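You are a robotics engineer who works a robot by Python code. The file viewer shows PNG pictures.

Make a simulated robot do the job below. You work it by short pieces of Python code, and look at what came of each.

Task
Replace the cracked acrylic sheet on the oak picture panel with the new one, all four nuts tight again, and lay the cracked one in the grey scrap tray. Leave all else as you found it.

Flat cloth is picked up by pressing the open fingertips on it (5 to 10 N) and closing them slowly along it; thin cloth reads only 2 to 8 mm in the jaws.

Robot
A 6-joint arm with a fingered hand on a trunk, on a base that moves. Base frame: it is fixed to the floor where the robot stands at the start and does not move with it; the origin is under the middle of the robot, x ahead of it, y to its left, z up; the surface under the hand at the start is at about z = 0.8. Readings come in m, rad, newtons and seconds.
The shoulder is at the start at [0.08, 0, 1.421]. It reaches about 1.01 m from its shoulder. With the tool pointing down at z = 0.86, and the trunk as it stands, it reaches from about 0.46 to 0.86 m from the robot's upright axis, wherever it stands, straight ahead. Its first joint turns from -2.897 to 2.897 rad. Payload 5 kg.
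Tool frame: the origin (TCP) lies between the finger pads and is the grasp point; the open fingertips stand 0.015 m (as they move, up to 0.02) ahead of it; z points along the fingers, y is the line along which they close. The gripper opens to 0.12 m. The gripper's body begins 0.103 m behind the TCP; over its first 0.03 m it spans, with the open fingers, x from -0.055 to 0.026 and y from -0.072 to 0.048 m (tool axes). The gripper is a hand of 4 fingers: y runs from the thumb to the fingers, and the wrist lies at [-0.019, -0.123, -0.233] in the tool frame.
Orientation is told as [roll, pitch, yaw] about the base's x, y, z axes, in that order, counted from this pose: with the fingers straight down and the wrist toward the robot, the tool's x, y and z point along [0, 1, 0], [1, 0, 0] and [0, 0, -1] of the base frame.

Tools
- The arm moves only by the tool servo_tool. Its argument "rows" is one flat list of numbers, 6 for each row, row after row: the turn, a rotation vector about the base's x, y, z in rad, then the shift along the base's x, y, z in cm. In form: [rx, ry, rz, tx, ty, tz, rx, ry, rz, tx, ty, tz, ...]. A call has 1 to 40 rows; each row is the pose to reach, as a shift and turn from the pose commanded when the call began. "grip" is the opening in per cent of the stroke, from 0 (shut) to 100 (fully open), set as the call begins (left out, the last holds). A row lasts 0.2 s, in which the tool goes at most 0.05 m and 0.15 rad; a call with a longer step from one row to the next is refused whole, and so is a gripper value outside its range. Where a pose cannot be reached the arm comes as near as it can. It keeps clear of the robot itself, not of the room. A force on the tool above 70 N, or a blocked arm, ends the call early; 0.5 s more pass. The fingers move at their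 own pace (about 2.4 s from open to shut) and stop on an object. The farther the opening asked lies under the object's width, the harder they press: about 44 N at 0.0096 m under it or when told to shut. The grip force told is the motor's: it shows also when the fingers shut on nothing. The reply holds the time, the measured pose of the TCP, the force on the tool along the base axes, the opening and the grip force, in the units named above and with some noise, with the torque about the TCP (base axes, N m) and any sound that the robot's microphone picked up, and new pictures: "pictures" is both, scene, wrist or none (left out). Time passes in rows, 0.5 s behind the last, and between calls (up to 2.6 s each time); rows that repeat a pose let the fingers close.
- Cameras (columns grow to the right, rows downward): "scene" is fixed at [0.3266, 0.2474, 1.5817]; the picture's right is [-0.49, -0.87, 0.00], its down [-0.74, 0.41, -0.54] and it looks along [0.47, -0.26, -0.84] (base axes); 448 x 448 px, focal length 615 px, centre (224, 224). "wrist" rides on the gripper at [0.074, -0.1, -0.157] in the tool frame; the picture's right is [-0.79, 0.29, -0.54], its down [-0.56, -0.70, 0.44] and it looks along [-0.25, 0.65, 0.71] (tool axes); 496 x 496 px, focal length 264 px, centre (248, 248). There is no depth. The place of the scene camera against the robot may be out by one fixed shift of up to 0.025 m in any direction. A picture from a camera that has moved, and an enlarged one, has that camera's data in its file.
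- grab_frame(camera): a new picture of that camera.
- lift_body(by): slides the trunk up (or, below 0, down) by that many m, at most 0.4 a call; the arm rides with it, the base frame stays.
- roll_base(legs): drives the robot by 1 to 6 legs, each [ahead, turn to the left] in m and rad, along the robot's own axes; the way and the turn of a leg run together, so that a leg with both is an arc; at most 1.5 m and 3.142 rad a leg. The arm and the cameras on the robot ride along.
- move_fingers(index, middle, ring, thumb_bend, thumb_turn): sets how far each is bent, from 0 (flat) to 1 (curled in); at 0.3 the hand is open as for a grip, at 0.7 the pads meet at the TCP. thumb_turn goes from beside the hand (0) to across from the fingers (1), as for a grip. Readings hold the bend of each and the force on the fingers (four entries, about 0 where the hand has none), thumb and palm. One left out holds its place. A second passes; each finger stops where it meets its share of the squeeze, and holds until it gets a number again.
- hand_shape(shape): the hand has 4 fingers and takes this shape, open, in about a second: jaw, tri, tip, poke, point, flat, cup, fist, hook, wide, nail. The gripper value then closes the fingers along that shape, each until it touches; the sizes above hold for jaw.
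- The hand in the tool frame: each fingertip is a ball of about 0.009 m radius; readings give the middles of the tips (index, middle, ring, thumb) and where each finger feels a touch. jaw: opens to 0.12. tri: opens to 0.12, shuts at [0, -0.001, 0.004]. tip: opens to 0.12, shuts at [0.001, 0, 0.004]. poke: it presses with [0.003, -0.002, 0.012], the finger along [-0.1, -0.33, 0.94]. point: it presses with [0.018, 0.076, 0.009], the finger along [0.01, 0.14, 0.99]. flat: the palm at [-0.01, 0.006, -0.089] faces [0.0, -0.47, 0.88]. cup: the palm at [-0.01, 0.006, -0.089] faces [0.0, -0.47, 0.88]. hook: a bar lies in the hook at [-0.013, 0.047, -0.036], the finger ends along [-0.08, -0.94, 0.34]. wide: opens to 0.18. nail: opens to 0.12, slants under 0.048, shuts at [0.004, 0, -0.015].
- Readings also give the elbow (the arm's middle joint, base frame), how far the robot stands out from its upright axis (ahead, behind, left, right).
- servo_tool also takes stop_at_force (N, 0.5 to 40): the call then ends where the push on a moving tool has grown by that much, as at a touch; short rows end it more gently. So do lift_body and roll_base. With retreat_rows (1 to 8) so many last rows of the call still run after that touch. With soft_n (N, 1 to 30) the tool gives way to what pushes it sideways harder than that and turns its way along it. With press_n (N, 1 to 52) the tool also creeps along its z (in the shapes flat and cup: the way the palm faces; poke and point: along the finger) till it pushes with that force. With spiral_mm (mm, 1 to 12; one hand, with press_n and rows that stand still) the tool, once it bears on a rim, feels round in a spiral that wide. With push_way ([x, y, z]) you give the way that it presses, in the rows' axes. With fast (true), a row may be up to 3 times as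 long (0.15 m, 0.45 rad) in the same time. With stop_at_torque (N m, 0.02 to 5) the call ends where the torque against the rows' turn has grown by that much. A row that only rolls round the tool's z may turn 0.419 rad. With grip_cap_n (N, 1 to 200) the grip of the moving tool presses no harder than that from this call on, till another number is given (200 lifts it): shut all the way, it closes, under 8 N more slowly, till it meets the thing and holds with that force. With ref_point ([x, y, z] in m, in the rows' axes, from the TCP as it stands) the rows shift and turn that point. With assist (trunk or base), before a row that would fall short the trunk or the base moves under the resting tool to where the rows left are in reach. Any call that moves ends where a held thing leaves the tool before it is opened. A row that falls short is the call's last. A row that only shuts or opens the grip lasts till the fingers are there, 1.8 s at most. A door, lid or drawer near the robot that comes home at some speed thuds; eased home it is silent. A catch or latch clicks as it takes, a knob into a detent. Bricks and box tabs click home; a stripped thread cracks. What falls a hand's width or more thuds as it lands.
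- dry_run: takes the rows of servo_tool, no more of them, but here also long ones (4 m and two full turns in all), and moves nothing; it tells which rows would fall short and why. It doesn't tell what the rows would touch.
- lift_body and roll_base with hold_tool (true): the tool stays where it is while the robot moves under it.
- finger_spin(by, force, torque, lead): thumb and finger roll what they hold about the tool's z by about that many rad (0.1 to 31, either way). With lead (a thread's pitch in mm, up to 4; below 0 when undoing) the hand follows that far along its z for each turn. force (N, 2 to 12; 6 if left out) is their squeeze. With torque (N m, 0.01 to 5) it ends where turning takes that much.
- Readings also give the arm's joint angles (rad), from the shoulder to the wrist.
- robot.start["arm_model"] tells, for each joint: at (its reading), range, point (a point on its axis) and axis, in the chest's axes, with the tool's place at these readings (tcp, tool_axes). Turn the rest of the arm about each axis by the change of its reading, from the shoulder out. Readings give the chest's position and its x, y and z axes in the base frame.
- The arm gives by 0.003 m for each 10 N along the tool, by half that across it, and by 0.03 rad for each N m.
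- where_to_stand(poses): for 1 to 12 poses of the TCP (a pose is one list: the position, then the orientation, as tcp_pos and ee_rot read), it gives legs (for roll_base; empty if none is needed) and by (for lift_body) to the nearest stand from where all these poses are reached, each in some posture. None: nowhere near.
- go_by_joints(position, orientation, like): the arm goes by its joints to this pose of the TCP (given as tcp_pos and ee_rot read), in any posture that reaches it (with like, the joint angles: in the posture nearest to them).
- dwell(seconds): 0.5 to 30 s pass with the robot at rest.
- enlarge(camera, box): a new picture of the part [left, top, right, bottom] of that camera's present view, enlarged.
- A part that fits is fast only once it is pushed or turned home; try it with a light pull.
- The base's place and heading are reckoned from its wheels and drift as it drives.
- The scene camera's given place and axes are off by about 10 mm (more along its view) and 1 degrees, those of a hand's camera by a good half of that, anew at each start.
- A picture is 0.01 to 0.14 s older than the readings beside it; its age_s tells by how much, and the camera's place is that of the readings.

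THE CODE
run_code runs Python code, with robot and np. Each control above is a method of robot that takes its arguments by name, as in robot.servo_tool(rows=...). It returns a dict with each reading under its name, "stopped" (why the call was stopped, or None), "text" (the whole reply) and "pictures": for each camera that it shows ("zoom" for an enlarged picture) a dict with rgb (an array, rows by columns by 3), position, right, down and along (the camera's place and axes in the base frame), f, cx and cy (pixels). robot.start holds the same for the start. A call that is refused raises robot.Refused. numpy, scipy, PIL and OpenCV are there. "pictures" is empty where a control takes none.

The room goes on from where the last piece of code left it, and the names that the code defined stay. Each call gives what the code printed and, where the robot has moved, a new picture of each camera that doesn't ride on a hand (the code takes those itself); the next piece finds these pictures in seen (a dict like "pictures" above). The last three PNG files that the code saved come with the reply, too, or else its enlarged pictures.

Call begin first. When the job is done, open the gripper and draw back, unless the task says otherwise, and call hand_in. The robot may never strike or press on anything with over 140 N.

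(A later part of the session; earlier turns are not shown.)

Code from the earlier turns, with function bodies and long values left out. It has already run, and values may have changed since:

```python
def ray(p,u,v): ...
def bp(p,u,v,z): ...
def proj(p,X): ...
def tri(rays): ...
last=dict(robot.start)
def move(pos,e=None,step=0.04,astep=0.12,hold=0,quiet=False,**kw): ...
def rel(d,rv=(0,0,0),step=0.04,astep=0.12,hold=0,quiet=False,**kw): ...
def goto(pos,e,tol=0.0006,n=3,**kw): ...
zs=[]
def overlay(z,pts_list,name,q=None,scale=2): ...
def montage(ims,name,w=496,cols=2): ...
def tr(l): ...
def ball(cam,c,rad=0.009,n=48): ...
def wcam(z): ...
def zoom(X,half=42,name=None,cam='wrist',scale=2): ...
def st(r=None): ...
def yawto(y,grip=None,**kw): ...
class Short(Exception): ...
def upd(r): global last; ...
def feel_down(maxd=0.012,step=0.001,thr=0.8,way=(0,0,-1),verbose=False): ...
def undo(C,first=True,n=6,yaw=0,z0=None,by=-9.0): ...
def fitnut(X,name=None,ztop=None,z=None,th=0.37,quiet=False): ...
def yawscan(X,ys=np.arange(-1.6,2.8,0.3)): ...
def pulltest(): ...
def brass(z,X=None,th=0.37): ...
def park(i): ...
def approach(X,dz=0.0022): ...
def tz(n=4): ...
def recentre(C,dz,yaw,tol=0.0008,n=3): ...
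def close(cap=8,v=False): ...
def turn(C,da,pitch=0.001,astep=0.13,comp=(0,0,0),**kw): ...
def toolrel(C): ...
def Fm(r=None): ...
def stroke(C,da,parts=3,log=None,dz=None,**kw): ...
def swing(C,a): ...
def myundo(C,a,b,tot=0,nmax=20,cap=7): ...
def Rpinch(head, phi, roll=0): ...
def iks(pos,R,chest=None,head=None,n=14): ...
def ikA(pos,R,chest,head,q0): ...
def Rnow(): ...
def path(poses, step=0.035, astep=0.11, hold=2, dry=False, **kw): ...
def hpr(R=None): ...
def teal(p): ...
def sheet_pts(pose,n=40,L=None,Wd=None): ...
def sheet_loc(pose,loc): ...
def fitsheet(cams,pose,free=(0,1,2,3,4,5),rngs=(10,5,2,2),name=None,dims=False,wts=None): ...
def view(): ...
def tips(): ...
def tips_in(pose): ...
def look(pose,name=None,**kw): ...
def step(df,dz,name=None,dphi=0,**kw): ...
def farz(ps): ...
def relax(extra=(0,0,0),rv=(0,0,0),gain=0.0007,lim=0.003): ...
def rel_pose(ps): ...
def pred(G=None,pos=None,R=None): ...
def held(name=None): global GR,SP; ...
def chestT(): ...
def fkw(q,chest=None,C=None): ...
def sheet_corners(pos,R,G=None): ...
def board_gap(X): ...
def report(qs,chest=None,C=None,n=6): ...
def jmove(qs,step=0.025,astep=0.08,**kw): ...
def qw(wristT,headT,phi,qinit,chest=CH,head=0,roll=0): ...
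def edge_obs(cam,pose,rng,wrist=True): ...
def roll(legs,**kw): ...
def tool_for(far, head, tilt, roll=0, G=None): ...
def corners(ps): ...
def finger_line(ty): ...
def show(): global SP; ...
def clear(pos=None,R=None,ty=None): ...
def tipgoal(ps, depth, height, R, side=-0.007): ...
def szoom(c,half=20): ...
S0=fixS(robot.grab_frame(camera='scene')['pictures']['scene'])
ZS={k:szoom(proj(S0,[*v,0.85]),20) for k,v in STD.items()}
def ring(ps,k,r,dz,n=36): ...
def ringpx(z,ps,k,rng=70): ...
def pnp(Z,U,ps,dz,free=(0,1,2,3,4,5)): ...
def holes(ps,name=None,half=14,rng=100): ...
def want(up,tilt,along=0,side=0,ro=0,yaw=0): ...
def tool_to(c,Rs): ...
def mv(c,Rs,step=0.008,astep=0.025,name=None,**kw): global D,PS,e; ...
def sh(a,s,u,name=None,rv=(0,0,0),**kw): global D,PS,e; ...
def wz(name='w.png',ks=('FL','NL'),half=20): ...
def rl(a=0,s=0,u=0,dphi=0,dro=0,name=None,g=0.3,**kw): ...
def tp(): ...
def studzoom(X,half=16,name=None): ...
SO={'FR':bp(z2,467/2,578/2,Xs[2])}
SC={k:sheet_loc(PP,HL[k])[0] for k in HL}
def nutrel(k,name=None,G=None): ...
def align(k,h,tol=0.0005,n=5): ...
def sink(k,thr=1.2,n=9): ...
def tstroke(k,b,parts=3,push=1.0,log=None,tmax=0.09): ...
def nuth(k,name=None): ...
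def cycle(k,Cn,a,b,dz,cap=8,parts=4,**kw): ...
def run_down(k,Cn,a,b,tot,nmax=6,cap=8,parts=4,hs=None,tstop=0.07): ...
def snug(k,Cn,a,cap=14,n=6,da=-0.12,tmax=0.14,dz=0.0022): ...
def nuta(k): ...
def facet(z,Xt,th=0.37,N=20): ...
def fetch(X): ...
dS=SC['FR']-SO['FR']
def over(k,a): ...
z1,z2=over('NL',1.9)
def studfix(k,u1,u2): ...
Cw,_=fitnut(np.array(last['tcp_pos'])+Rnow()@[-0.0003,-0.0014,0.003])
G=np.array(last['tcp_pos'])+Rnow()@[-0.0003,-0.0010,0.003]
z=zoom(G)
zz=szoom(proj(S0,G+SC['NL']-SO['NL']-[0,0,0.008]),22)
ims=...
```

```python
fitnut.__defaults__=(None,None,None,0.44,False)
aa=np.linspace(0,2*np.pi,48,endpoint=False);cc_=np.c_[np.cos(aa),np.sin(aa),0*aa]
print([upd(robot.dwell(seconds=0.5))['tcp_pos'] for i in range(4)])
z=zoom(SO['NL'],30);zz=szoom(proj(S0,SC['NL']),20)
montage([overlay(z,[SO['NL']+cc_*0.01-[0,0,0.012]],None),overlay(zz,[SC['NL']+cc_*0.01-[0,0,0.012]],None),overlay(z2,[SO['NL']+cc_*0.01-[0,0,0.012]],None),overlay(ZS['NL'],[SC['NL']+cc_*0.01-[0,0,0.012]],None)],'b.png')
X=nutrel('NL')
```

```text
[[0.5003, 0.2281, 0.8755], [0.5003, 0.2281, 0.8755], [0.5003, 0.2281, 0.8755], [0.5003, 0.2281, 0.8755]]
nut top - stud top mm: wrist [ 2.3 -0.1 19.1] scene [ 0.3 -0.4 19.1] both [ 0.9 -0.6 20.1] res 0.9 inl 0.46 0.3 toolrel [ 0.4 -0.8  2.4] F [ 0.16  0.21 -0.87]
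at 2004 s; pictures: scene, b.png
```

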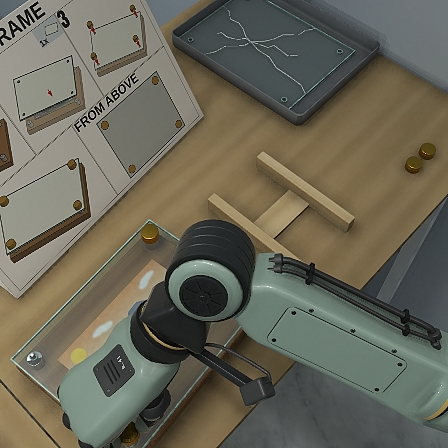

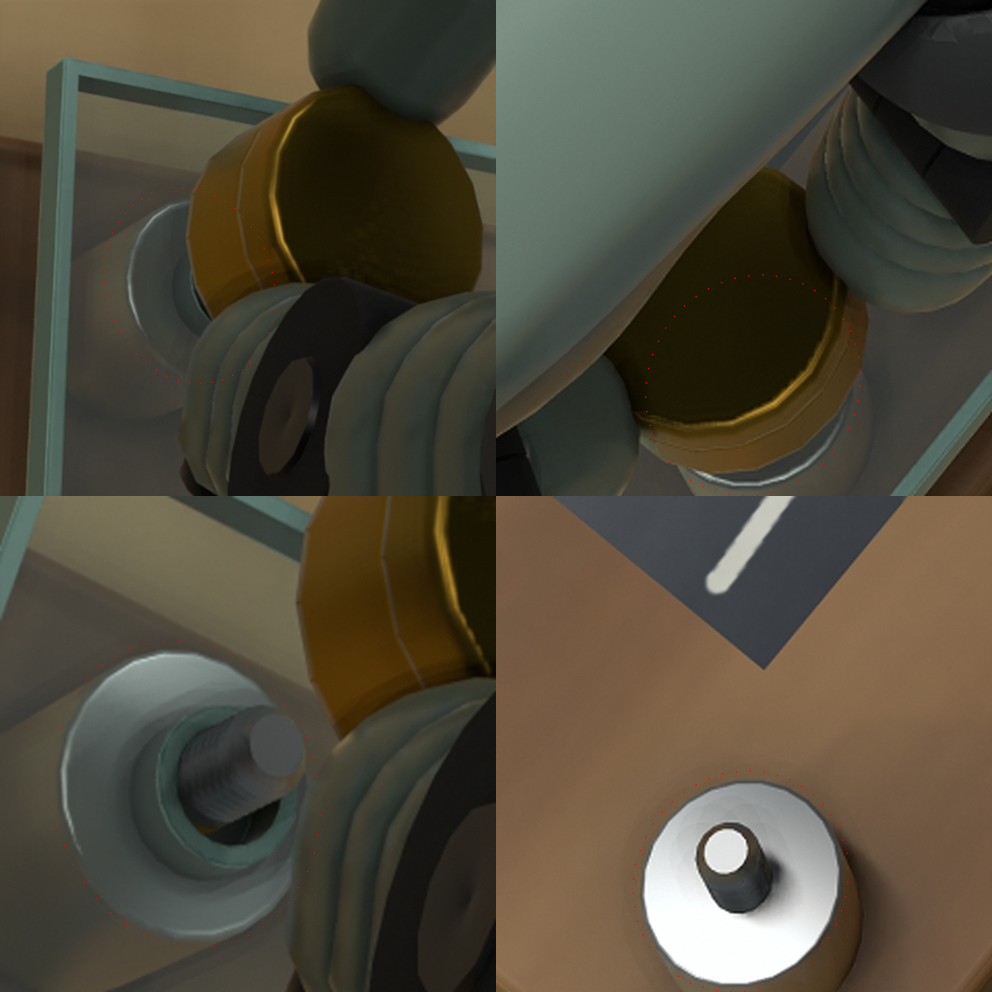

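```python
def nutrel2(k,name='a.png'):
    d=SC[k]-SO[k];G=np.array(last['tcp_pos'])+Rnow()@[-0.0003,-0.001,0.003]
    Cw,imw=fitnut(G,quiet=True);iw=fitnut.inl
    z=szoom(proj(S0,Cw+d-[0,0,0.008]),22);Cs,ims=fitnut(Cw+d,z=z,ztop=Cw[2]+d[2],quiet=True)
    print('wrist',((Cw-SO[k])*1000).round(1),'scene',((Cs-SC[k])*1000).round(1),'inl',round(iw,2),round(fitnut.inl,2),'toolrel',toolrel(Cw),'F',Fm())
    if name: montage([imw,ims],name)
    return Cs-SC[k]
def lower(k,n=16,thr=1.2,fn=None):
    fn=nutrel2 if fn is None else fn
    o=fn(k)
    for i in range(n):
        f=Fm();c=np.zeros(3)
        if o[2]>0.0135:
            c[:2]=np.clip(-0.7*o[:2],-0.0015,0.0015)*(np.linalg.norm(o[:2])>0.0004)
            c[2]=-0.001 if (np.linalg.norm(o[:2])<0.0009 or o[2]>0.0175) else 0
        else: c=np.r_[np.clip(0.0003*f[:2]*(abs(f[:2])>0.6),-0.0005,0.0005),-0.001]
        rel(c,hold=4,quiet=True);o=fn(k)
        if Fm()[2]>thr-0.55 or o[2]<0.008: break
    return o
o=lower('NL')
```

```text
wrist [ 2.3 -0.1 19.1] scene [ 0.3 -0.4 19.1] inl 0.46 0.3 toolrel [-1.  -0.4  3.3] F [ 0.16  0.21 -0.87]
wrist [ 1.5  0.2 17.8] scene [ 0.7 -0.2 17.8] inl 0.46 0.31 toolrel [-1.  -0.3  3.4] F [ 0.26 -0.23 -0.61]
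wrist [-1.   0.6 16.7] scene [-0.8 -0.2 16.7] inl 0.46 0.29 toolrel [-1.  -0.3  3.5] F [-0.17 -0.16 -0.7 ]
wrist [ 1.   1.  15.3] scene [-0.4  0.1 15.3] inl 0.45 0.28 toolrel [-1.1 -0.2  3.6] F [-0.11 -0.11 -0.21]
wrist [ 1.3  0.4 15.2] scene [-0.4  0.4 15.2] inl 0.46 0.29 toolrel [-1.1 -0.1  3.6] F [-0.02 -0.18 -0.65]
wrist [ 0.9 -0.  13.8] scene [ 0.1 -0.7 13.8] inl 0.47 0.33 toolrel [-1.1 -0.1  3.6] F [-0.19  0.22 -0.64]
wrist [ 1.4  0.7 10.8] scene [ 0.3 -0.1 10.8] inl 0.46 0.27 toolrel [-1.  -0.2  3.5] F [ 0.16 -0.26 -0.61]
wrist [ 1.3  0.3 10.7] scene [ 0.1 -0.2 10.7] inl 0.46 0.25 toolrel [-1.5  0.   4.1] F [-0.51 -0.05 -0.56]
wrist [1.4 0.4 9.8] scene [ 0.2 -0.2  9.8] inl 0.44 0.23 toolrel [-1.5  0.3  4.4] F [-0.98  0.   -0.47]
wrist [ 1.  -0.2 10.1] scene [-0.3 -0.2 10.1] inl 0.52 0.32 toolrel [-0.8 -1.   2.4] F [-1.81 -0.47 -0.45]
wrist [ 1.1 -0.1 10.1] scene [-0.2 -0.2 10.1] inl 0.53 0.32 toolrel [-1.  -1.   2.1] F [-1.38  0.05  1.45]
at 2015 s; pictures: scene, a.png
```

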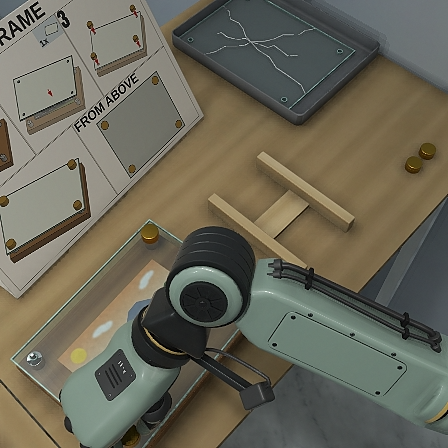

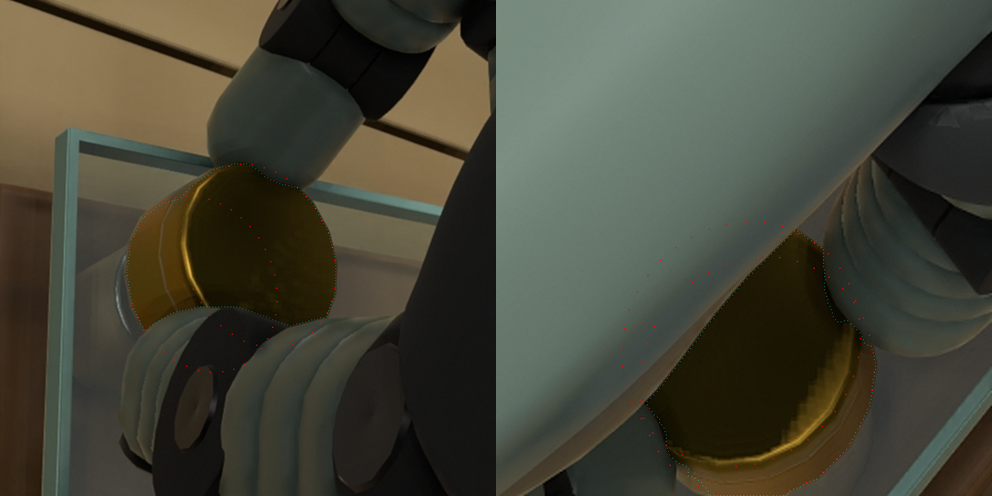

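```python
def tstroke(k,b,parts=3,push=1.0,log=None,tmax=0.09):
    a=last['ee_rot'][2];da=(b-a)/parts;done=0
    Cn=np.array(last['tcp_pos'])+Rnow()@[-0.0003,-0.001,0.003];C2,im=fitnut(Cn,quiet=True)
    if fitnut.inl>0.3 and np.linalg.norm(C2-Cn)<0.005: Cn=C2
    L=[]
    for j in range(parts):
        f=Fm();c=np.r_[np.clip(0.0003*f[:2],-0.001,0.001),np.clip(0.0003*(f[2]-push),-0.0005,0.0007)]
        turn(Cn,da,comp=c,astep=0.12);done+=da
        C2,im=fitnut(Cn,quiet=True);tr_=toolrel(C2);tq=last['wrist_torque'][2]
        if tq>0.05: tq=tz(3)
        L.append('F%s T%.2f r%s'%(Fm().round(1).tolist(),tq,tr_.tolist()))
        if fitnut.inl>0.3 and np.linalg.norm(C2-Cn)<0.006: Cn=C2
        if last['stopped'] or abs(tr_[0])>3.2 or np.linalg.norm(Fm()[:2])>3.5 or tq>tmax: break
    print('   ',' | '.join(L),'nut',((Cn-SO[k])*1000).round(1).tolist(),last['stopped'])
    im.save('a.png')
    return Cn,done,tq
Cn,done,tq=tstroke('NL',-0.6,parts=4);tot=-done
Cn,tot,hs=run_down('NL',Cn,1.9,-0.6,tot,nmax=2)
print(pulltest())
```

```text
F[0.4, 0.6, 0.7] T0.02 r[-1.2, -0.9, 2.6] | F[-0.5, -0.1, 3.7] T0.01 r[-1.1, -0.9, 2.3] | F[1.7, 2.5, 1.0] T0.03 r[-0.6, -0.7, 2.1] | F[0.3, 1.1, 1.0] T0.00 r[-1.1, -1.3, 2.0] nut [-1.5, 1.1, 10.6] None
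 height,side,inl [9.19, 0.18, 0.36] nut [ 0.6 -2.6 11.3] left [ 0.1  0.1 -0.3]
    F[-1.8, 2.1, 0.5] T0.01 r[1.3, -1.7, 3.1] | F[0.6, 1.7, 0.3] T0.00 r[1.5, -1.1, 2.6] | F[1.6, 0.3, 0.2] T0.04 r[0.9, -1.7, 2.5] | F[0.1, 0.1, 0.9] T0.01 r[0.9, -2.1, 2.4] nut [0.8, 0.3, 10.4] None
tot 4.7
 height,side,inl [8.76, 0.2, 0.37] nut [ 0.  -1.4 10.7] left [-0.5 -0.   0.7]
    F[-1.4, 0.2, 0.3] T0.04 r[0.8, -0.8, 1.9] | F[-0.7, 1.5, -0.1] T0.04 r[0.9, -0.5, 2.1] | F[-0.5, 3.2, 0.2] T0.01 r[1.7, -1.0, 2.0] | F[2.7, 1.0, 1.1] T0.03 r[1.3, -0.5, 1.9] nut [0.1, 1.0, 9.8] None
tot 7.2
 pull: holds [ 3.1   1.02 -1.48] -0.0002
False
at 2063 s; pictures: scene, s.png, a.png
```

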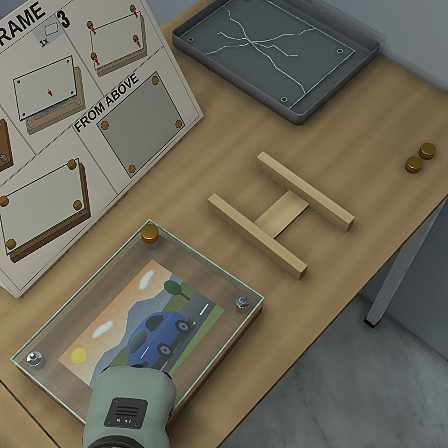

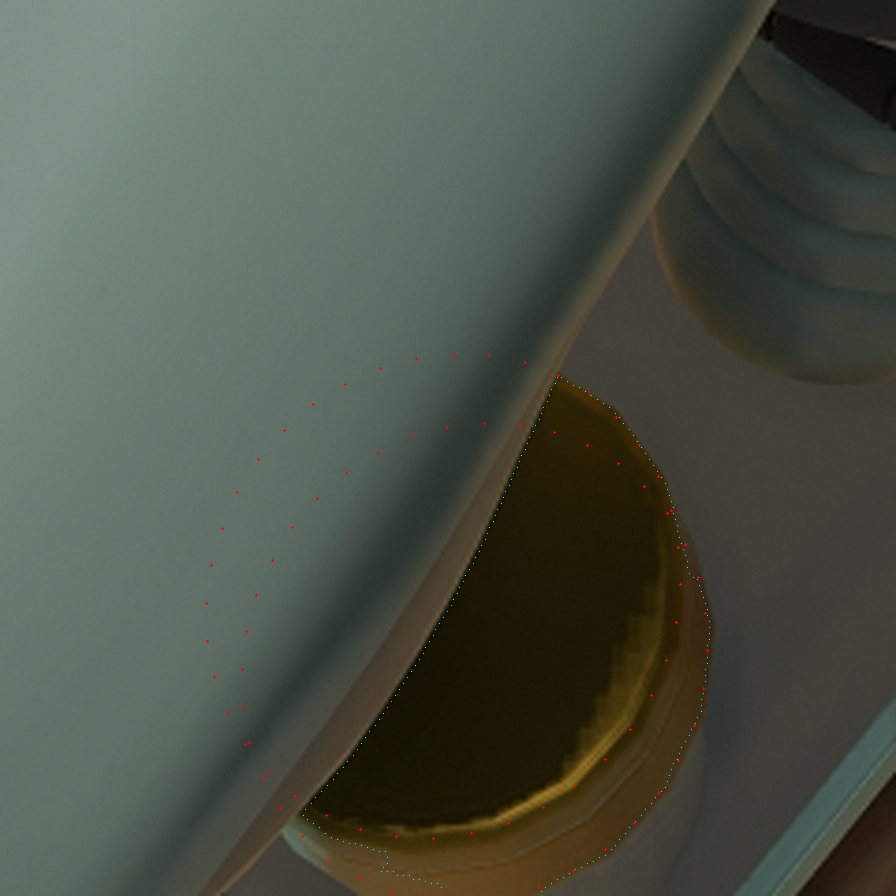

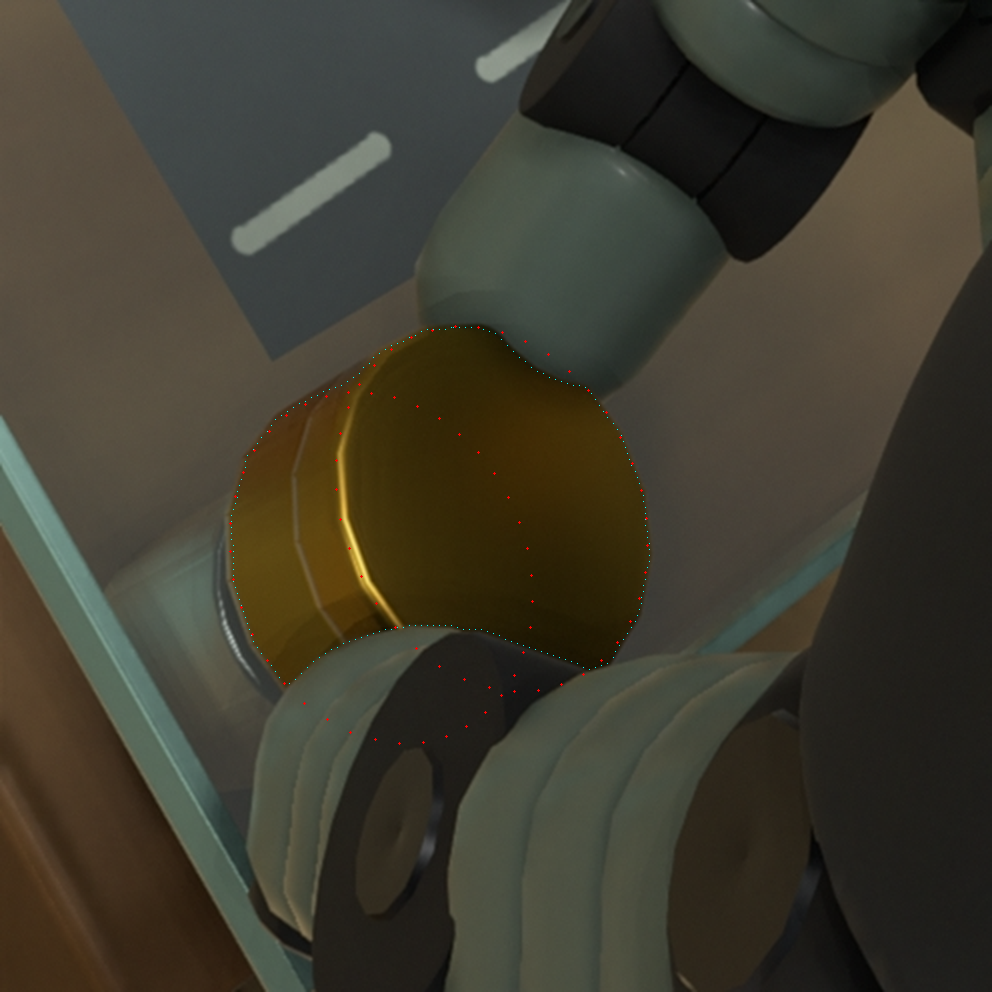

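```python
Cn,tot,hs=run_down('NL',Cn,1.9,-0.6,tot,nmax=7,hs=hs)
```

```text
height,side,inl [8.26, 0.23, 0.38] nut [ 0.4 -0.5 11. ] left [ 0.3 -0.   1. ]
    F[-1.2, 0.6, 0.5] T0.03 r[0.9, 0.1, 1.8] | F[-2.0, 0.8, 0.5] T0.04 r[0.5, 0.1, 2.0] | F[0.7, 2.6, 1.2] T0.03 r[0.7, 0.7, 2.1] | F[0.3, 1.3, 1.0] T-0.01 r[0.0, 0.3, 1.8] nut [0.6, 1.2, 7.9] None
tot 9.7
 height,side,inl [7.84, 0.26, 0.36] nut [ 1.6 -1.1 10.1] left [0.7 0.7 0. ]
    F[0.2, 3.7, 0.0] T0.05 r[-0.9, -0.4, 2.6] nut [-0.2, 0.8, 9.4] None
tot 10.3
at 2096 s; pictures: scene, s.png, a.png
```

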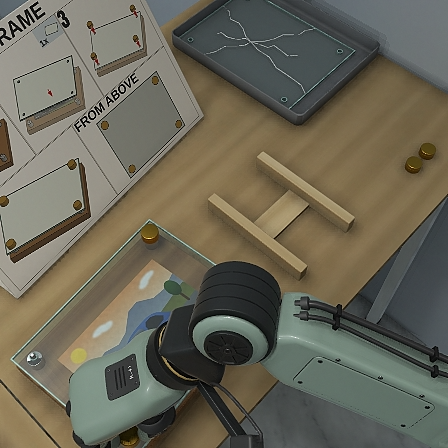

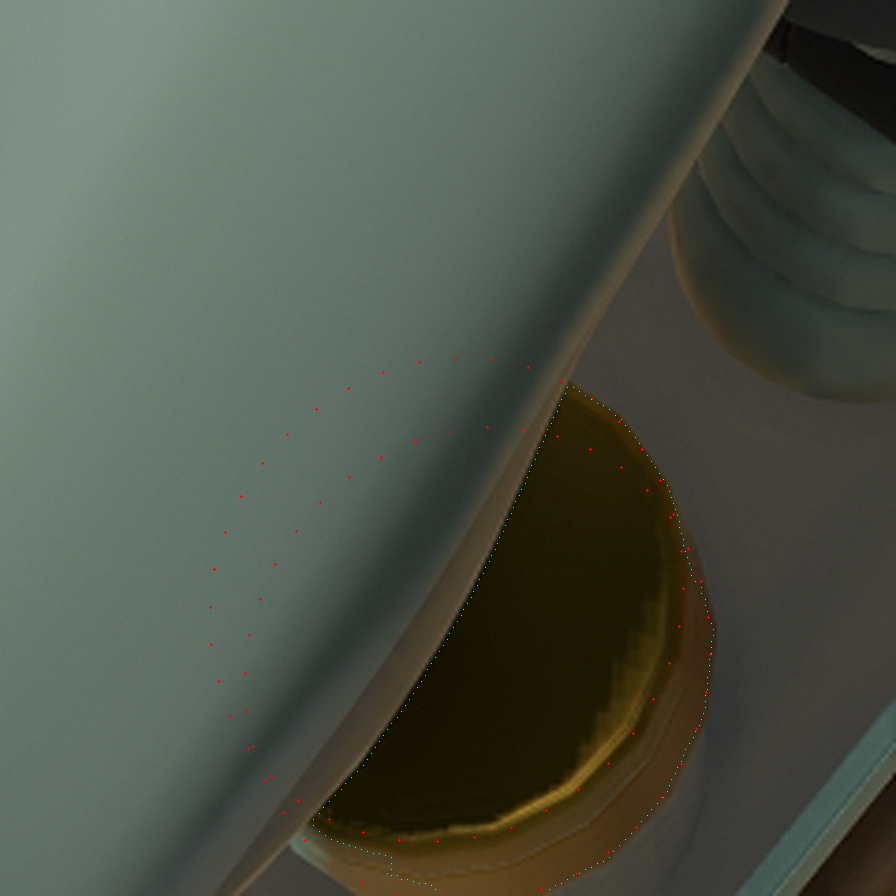

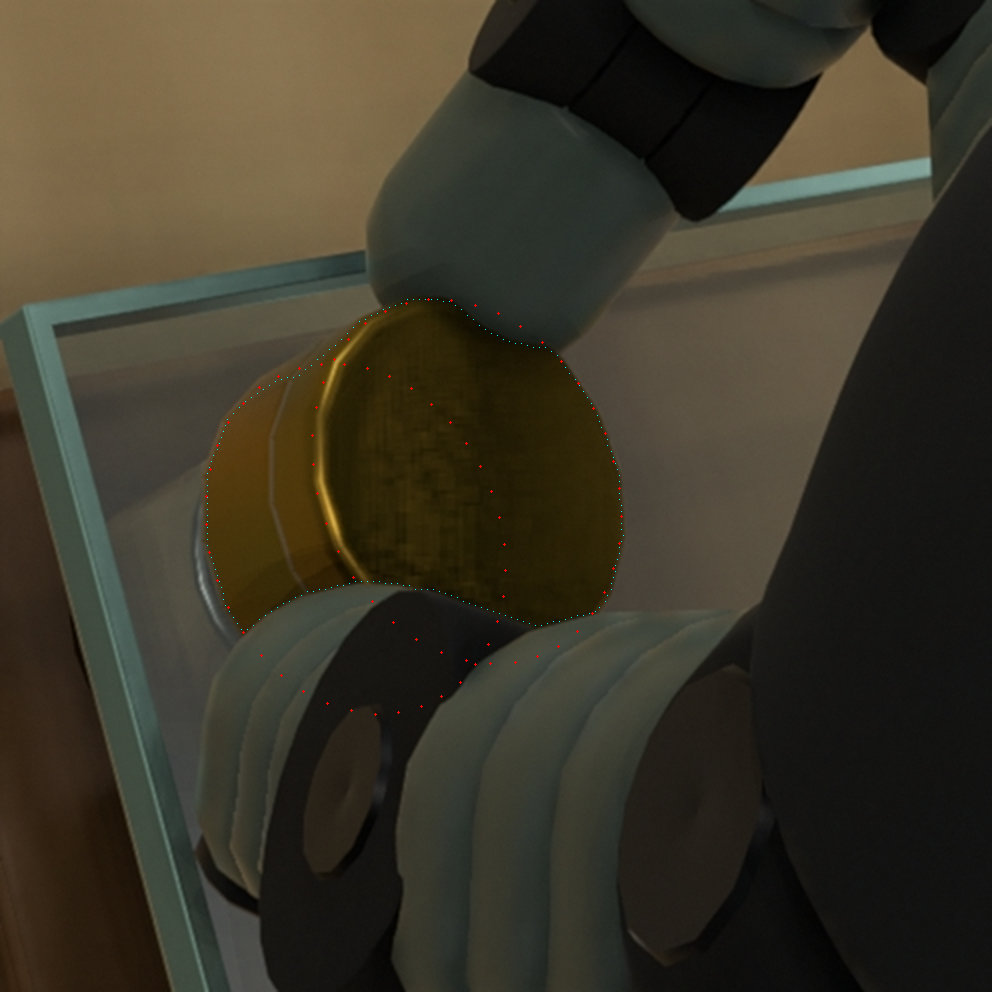

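```python
def run_down(k,Cn,a,b,tot,nmax=6,cap=8,parts=4,hs=None,tstop=0.07,upto=99):
    hs=[] if hs is None else hs
    for i in range(nmax):
        Cn=swing(Cn,a)
        dz=float(np.clip(0.0028-0.0007*(25-tot)/6.283,0.0015,0.0028))
        Cn,im,d=recentre(Cn,dz,a)
        try: h=nuth(k,'s.png')
        except Exception as ex: h=(0,0,0)
        hs.append(h[0])
        print(' height,side,inl',[float(x) for x in h],'nut',((Cn-SO[k])*1000).round(1),'left',(d*1000).round(1))
        close(cap)
        Cn,done,tq=tstroke(k,b,parts=parts if tot<22 else 6,push=0.5,tmax=tstop);tot-=done;print('tot %.1f'%tot)
        if tq>tstop or last['stopped'] or (abs(done)<1 and tot>24) or tot>upto: break
    return Cn,tot,hs
Cn,tot,hs=run_down('NL',Cn,1.9,-0.6,tot,nmax=8,hs=hs,upto=26)
```

```text
height,side,inl [7.87, 0.28, 0.37] nut [ 1.2 -0.3 10.6] left [0.7 0.1 0.2]
    F[-2.6, 0.4, 0.1] T0.03 r[-0.2, -0.0, 2.5] | F[-1.8, 0.6, 0.2] T0.01 r[-0.5, -0.2, 2.5] | F[0.6, 1.0, 0.4] T0.00 r[-1.2, 0.5, 2.9] | F[1.0, 1.3, 1.0] T0.04 r[-0.7, -0.2, 2.8] nut [0.6, 0.6, 7.9] None
tot 12.8
 height,side,inl [7.42, 0.27, 0.37] nut [ 0.1 -1.4 10.1] left [-0.3 -0.2  0.3]
    F[0.4, -0.0, 0.1] T0.02 r[1.2, -0.4, 1.8] | F[0.1, 0.1, 0.7] T0.05 r[1.8, -0.2, 1.9] | F[1.0, 2.8, 0.4] T0.02 r[2.5, 0.0, 1.7] | F[0.6, 0.0, 0.0] T0.01 r[1.8, -0.3, 2.1] nut [-0.3, 1.3, 8.3] None
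tot 15.3
 height,side,inl [7.03, 0.29, 0.38] nut [ 0.2 -1.6  9. ] left [-0.4 -0.9  0.8]
    F[-1.9, 1.8, 0.3] T0.03 r[1.3, -0.5, 2.3] | F[-1.0, 0.6, 0.0] T0.02 r[1.0, -0.8, 2.1] | F[0.5, 2.4, 0.7] T0.01 r[1.7, -0.5, 1.7] | F[0.4, 2.4, 0.8] T0.03 r[1.9, -0.7, 2.0] nut [0.8, 1.5, 7.6] None
tot 17.8
 height,side,inl [6.55, 0.3, 0.37] nut [ 0.2 -2.4  8.4] left [ 0.  -0.3  0.7]
    F[0.2, -0.5, -0.3] T0.05 r[0.5, -1.0, 2.3] | F[-1.8, 0.1, 0.3] T0.03 r[1.3, -1.2, 2.1] | F[-0.2, 1.0, 0.8] T0.05 r[1.8, -0.6, 2.2] | F[1.5, 2.8, 0.8] T0.03 r[2.5, -0.9, 2.1] nut [0.0, 1.5, 7.5] None
tot 20.3
 height,side,inl [6.15, 0.34, 0.37] nut [ 0.5 -2.4  8.6] left [-0.3 -0.7  0.9]
    F[-1.4, 3.5, -0.2] T0.02 r[0.9, -0.6, 2.2] nut [0.0, -1.4, 7.5] None
tot 20.9
 height,side,inl [6.13, 0.36, 0.39] nut [-0.1 -0.5  9.5] left [-0.   0.7  0.3]
    F[-0.7, 4.1, 0.8] T0.03 r[-0.7, -0.6, 3.0] nut [-0.6, -1.0, 6.5] None
tot 21.6
 height,side,inl [6.05, 0.39, 0.38] nut [-0.1 -1.8  8.3] left [-0.6 -0.3 -0.1]
    F[-0.0, 1.2, 0.2] T0.02 r[0.6, 0.7, 3.9] | F[1.1, -0.5, 0.6] T0.04 r[0.8, 0.3, 3.7] | F[0.4, 1.3, 1.0] T0.02 r[1.8, 0.1, 3.6] | F[0.3, 1.1, 1.3] T0.04 r[1.9, -0.1, 3.5] nut [0.5, 1.3, 7.2] None
tot 24.1
 height,side,inl [5.57, 0.38, 0.37] nut [ 1.2 -2.3  8.2] left [-0.5 -0.1  0.9]
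    F[-0.2, 0.4, 0.2] T0.02 r[0.5, -0.7, 2.5] | F[0.4, 0.9, -0.2] T0.02 r[0.6, -0.6, 2.8] | F[0.5, 0.9, 0.0] T0.00 r[1.0, -0.6, 2.7] | F[-0.2, 2.6, 0.1] T0.03 r[1.8, -0.5, 2.6] | F[0.0, 0.2, 0.4] T0.02 r[1.1, -0.5, 2.4] | F[3.2, 0.5, -0.3] T0.03 r[1.2, 0.1, 2.7] nut [-1.0, 0.6, 6.8] None
tot 26.6
at 2233 s; pictures: scene, s.png, a.png
```

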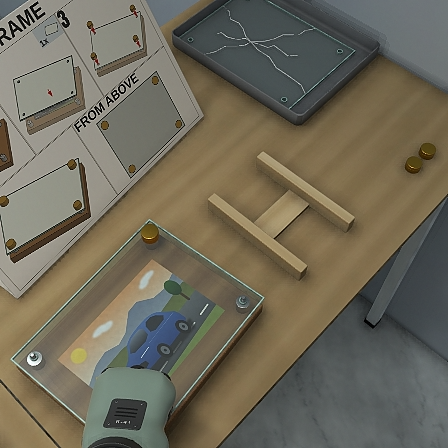

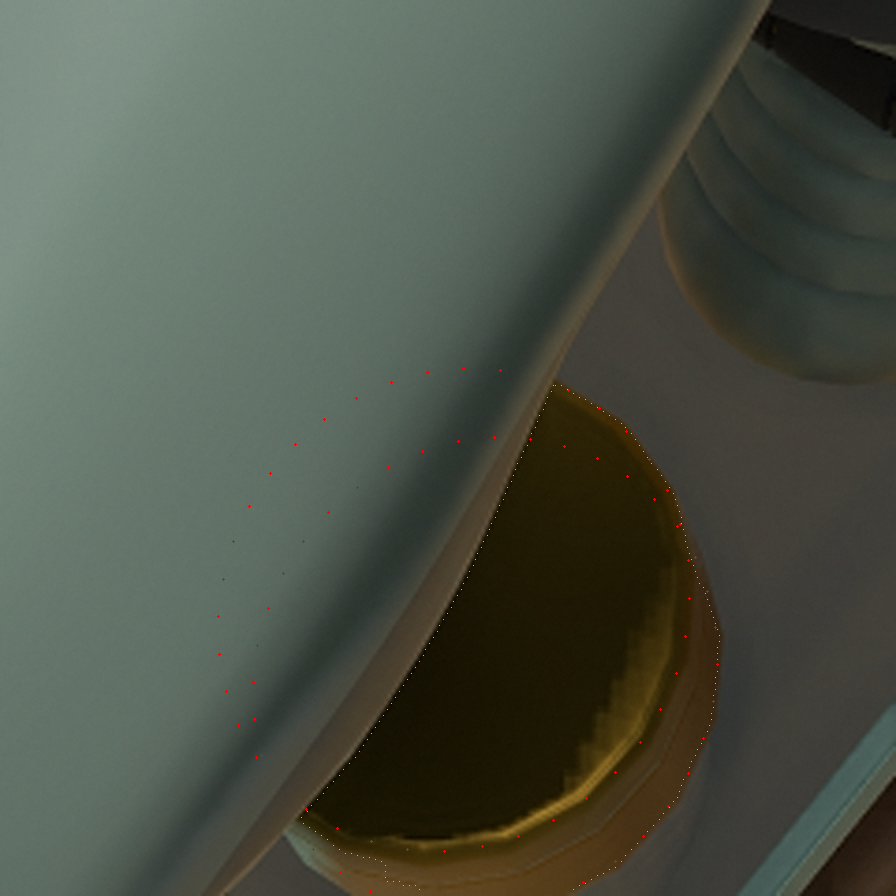

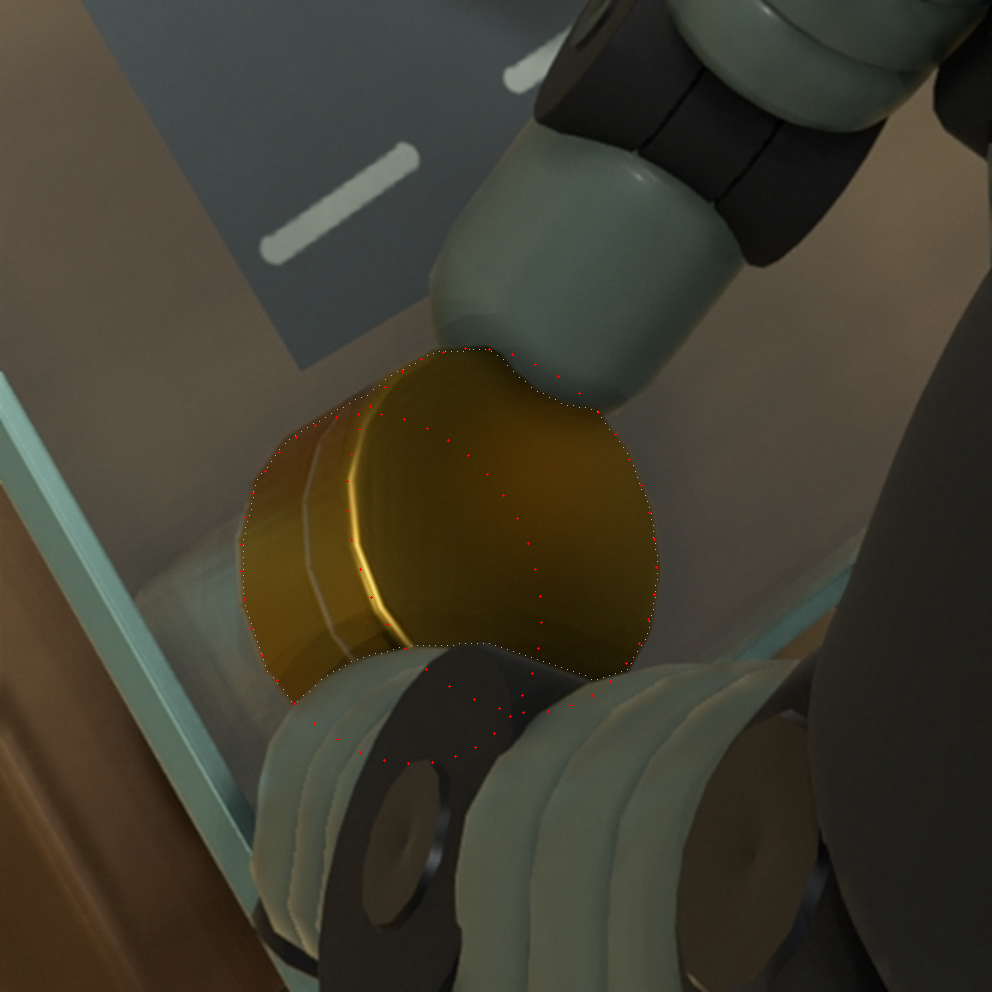

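```python
Cn,tot,hs=run_down('NL',Cn,1.5,-0.3,tot,nmax=2,hs=hs,tstop=0.06,cap=10)
```

```text
height,side,inl [5.09, 0.38, 0.41] nut [-0.1 -0.9  7.1] left [ 0.1 -0.3  0.3]
    F[-1.6, 1.8, 0.2] T0.07 r[-1.2, -0.8, 3.6] nut [0.2, 0.6, 7.8] None
tot 26.9
at 2247 s; pictures: scene, s.png, a.png
```

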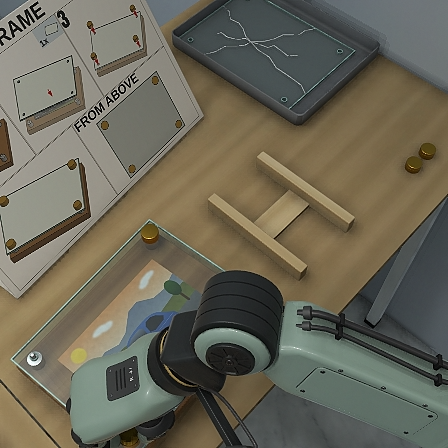

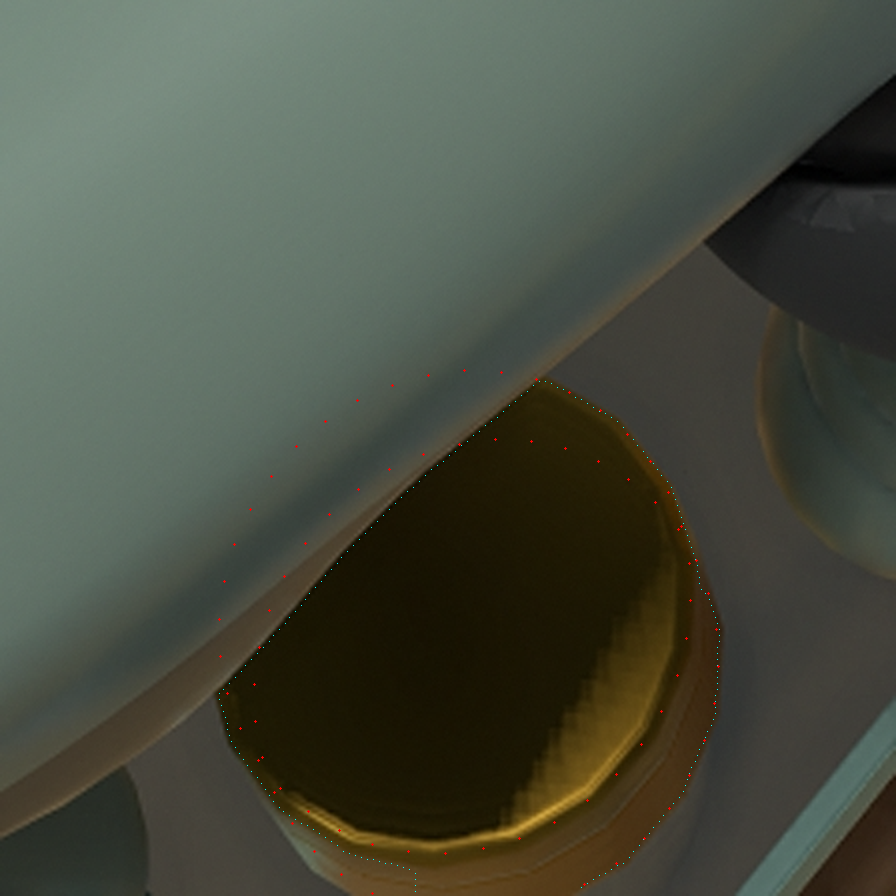

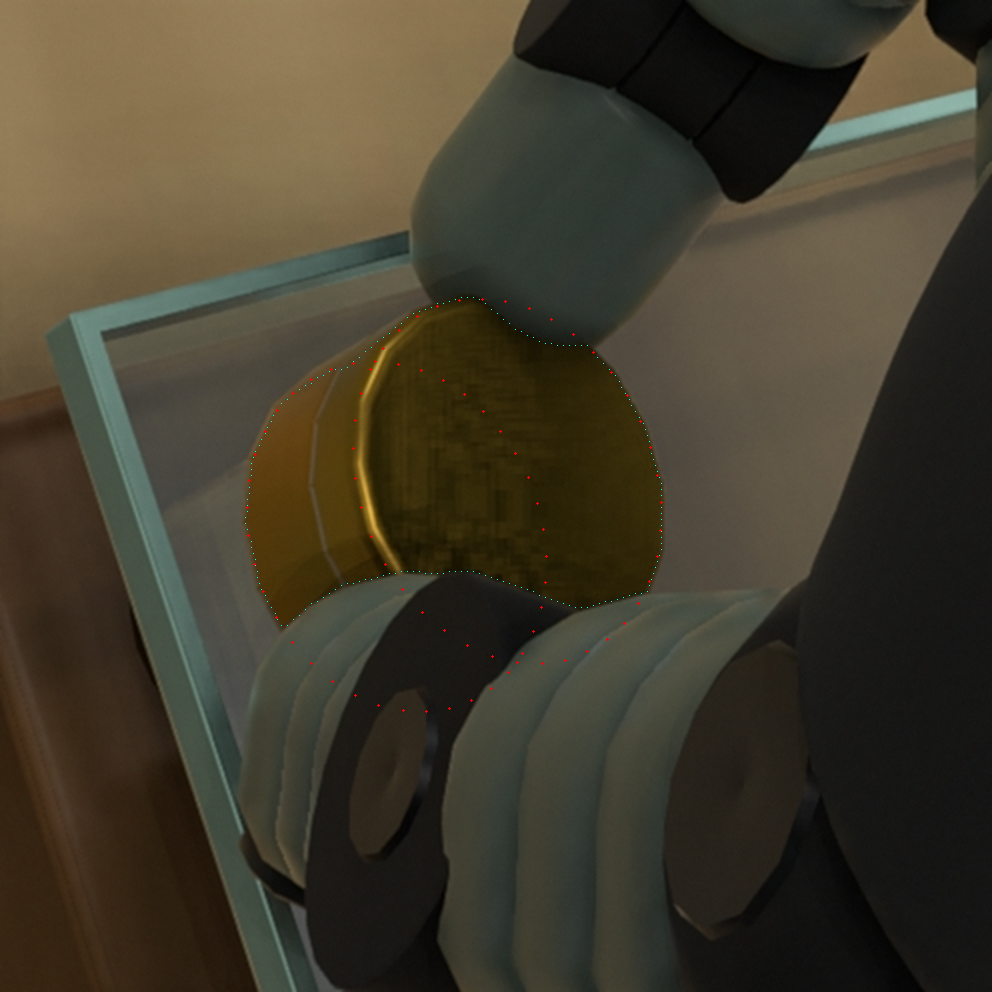

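```python
def snug(k,Cn,a,cap=18,n=6,da=-0.09,tmax=0.145,dz=0.0019):
    Cn=swing(Cn,a);Cn,im,d=recentre(Cn,dz,a,tol=0.0006,n=4)
    f0=facet(zs[-1],Cn,th=0.44);print(' facet',f0,'left',(d*1000).round(1))
    close(8);close(cap,v=True);C=Cn.copy();out=[]
    for j in range(n):
        f=Fm();c=np.r_[np.clip(0.0003*f[:2],-0.001,0.001),np.clip(0.0003*(f[2]-0.5),-0.0005,0.0007)]
        turn(C,da,comp=c,astep=0.06);tq=tz(4);C2,im=fitnut(Cn,quiet=True);tr_=toolrel(C2)
        print('   yaw %.2f'%last['ee_rot'][2],'F',Fm().round(1).tolist(),'Tz',tq,'toolrel',tr_.tolist(),'w',last['width'],last['stopped']);out.append(tq)
        if tq>tmax or np.linalg.norm(Fm()[:2])>3.6 or last['width']<0.013 or abs(tr_[0])>2.2: break
    Cn=swing(Cn,a);Cn,im=fitnut(Cn,'a.png',quiet=True);f1=facet(zs[-1],Cn,th=0.44);print(' facet',f1,'turned',round((f0[0]-f1[0]+0.05)%(np.pi/9)-0.05,3))
    return Cn,out
Cn,out=snug('NL',Cn,0.3)
Cn,out=snug('NL',Cn,0.3,cap=20)
```

```text
facet (0.082, 0.068, 204) left [ 0.4 -0.1  0. ]
 closed w 0.02 F [ 3.32  0.63 -0.25] ff 20.3 15.4 [0.0022, 0.018, 0.0056] [0.0004, -0.0188, 0.0028]
   yaw 0.22 F [1.2, 2.0, -0.2] Tz 0.07 toolrel [-0.6, -1.1, 2.4] w 0.0198 None
   yaw 0.13 F [0.7, 2.7, 0.3] Tz 0.117 toolrel [-1.5, -1.4, 2.2] w 0.0186 None
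   yaw 0.04 F [-1.0, 1.0, 0.8] Tz 0.12 toolrel [-1.9, -1.3, 2.7] w 0.0182 None
   yaw -0.05 F [1.1, 3.0, 0.4] Tz 0.148 toolrel [-1.8, -1.4, 2.4] w 0.0182 None
 facet (0.246, 0.079, 202) turned 0.185
 facet (0.247, 0.072, 204) left [ 0.3  0.1 -0. ]
 closed w 0.0204 F [1.08 0.71 0.15] ff 18.6 17.6 [0.0009, 0.0191, 0.0045] [0.0008, -0.0192, 0.0027]
   yaw 0.21 F [2.3, 1.9, 0.5] Tz 0.045 toolrel [-0.4, -0.2, 2.6] w 0.0205 None
   yaw 0.13 F [-0.4, -0.7, -0.1] Tz 0.103 toolrel [-0.2, -0.7, 2.8] w 0.0199 None
   yaw 0.04 F [0.0, -0.3, 0.2] Tz 0.087 toolrel [0.0, -0.8, 2.5] w 0.0199 None
   yaw -0.06 F [-0.0, -1.1, 0.2] Tz 0.12 toolrel [0.2, -0.7, 2.7] w 0.0199 None
   yaw -0.14 F [-0.3, -0.2, 0.5] Tz 0.13 toolrel [0.3, -0.9, 2.4] w 0.0199 None
   yaw -0.23 F [-2.1, 0.7, 0.9] Tz 0.165 toolrel [0.2, -1.2, 2.4] w 0.0199 None
 facet (0.188, 0.08, 203) turned 0.059
at 2309 s; pictures: scene, a.png
```

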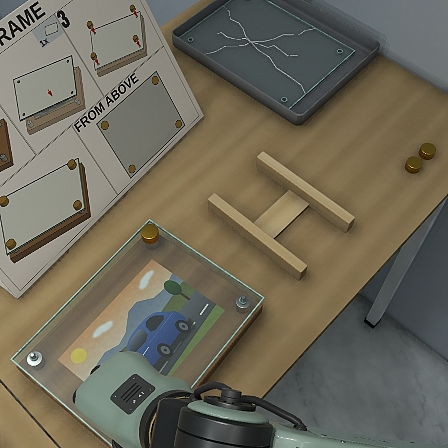

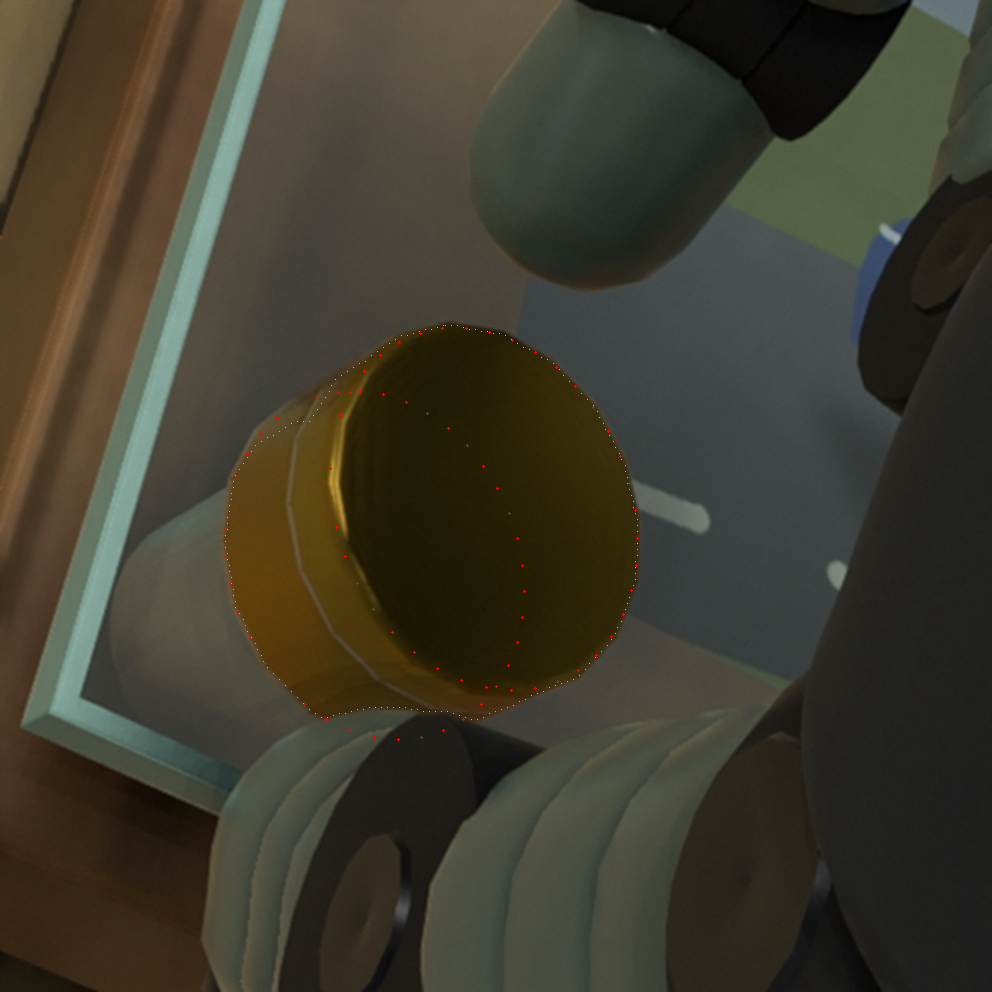

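```python
def probe(k,Cn,a,das,cap=18,dz=0.0019,tmax=0.2):
    Cn=swing(Cn,a);Cn,im,d=recentre(Cn,dz,a,tol=0.0006,n=4)
    f0=facet(zs[-1],Cn,th=0.44);print(' facet',f0,'left',(d*1000).round(1))
    close(8);close(cap,v=True);C=Cn.copy();out=[]
    C2,im=fitnut(Cn,quiet=True);print('   closed',tz(6),facet(zs[-1],C2,th=0.44))
    for da in das:
        f=Fm();c=np.r_[np.clip(0.0003*f[:2],-0.001,0.001),np.clip(0.0003*(f[2]-0.5),-0.0005,0.0007)]
        turn(C,da,comp=c,astep=0.06);tq=tz(6);C2,im=fitnut(Cn,quiet=True);tr_=toolrel(C2)
        print('   yaw %.3f'%last['ee_rot'][2],'F',Fm().round(1).tolist(),'Tz',tq,'toolrel',tr_.tolist(),'facet',facet(zs[-1],C2,th=0.44),last['stopped']);out.append(tq)
        if tq>tmax or np.linalg.norm(Fm()[:2])>3.8 or last['width']<0.013 or abs(tr_[0])>2.5: break
    Cn=swing(Cn,last['ee_rot'][2]);Cn,im=fitnut(Cn,'a.png',quiet=True);print(' facet',facet(zs[-1],Cn,th=0.44))
    return Cn
Cn=probe('NL',Cn,-0.3,[0.06]*8)
```

```text
facet (0.195, 0.068, 204) left [0.  0.3 0. ]
 closed w 0.0193 F [ 1.01 -1.07  0.64] ff 18.8 15.3 [0.0027, 0.0181, 0.0051] [-0.0012, -0.0197, 0.0029]
   closed -0.008 (0.251, 0.022, 161)
   yaw -0.239 F [0.2, -0.4, 0.8] Tz -0.01 toolrel [1.7, -1.4, 1.9] facet (0.195, 0.026, 162) None
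   yaw -0.185 F [0.6, -0.5, 1.3] Tz -0.088 toolrel [1.3, -1.3, 2.2] facet (0.229, 0.026, 159) None
   yaw -0.128 F [-0.5, 0.7, 0.8] Tz -0.155 toolrel [0.9, -1.5, 2.1] facet (0.174, 0.031, 159) None
   yaw -0.067 F [-0.0, 0.3, 0.4] Tz -0.183 toolrel [0.7, -1.4, 2.3] facet (0.213, 0.044, 157) None
   yaw -0.009 F [-0.9, 2.1, -0.2] Tz -0.107 toolrel [0.4, -1.7, 2.3] facet (0.343, 0.075, 165) None
   yaw 0.054 F [0.6, -0.2, 0.6] Tz -0.145 toolrel [0.5, -1.7, 2.3] facet (0.039, 0.049, 161) None
   yaw 0.113 F [-1.5, -0.5, 0.3] Tz -0.05 toolrel [0.7, -1.7, 2.9] facet (0.145, 0.036, 157) None
   yaw 0.172 F [-1.0, -1.1, -0.4] Tz -0.082 toolrel [1.0, -1.7, 2.8] facet (0.112, 0.051, 150) None
 facet (0.163, 0.057, 202)
at 2358 s; pictures: scene, a.png
```

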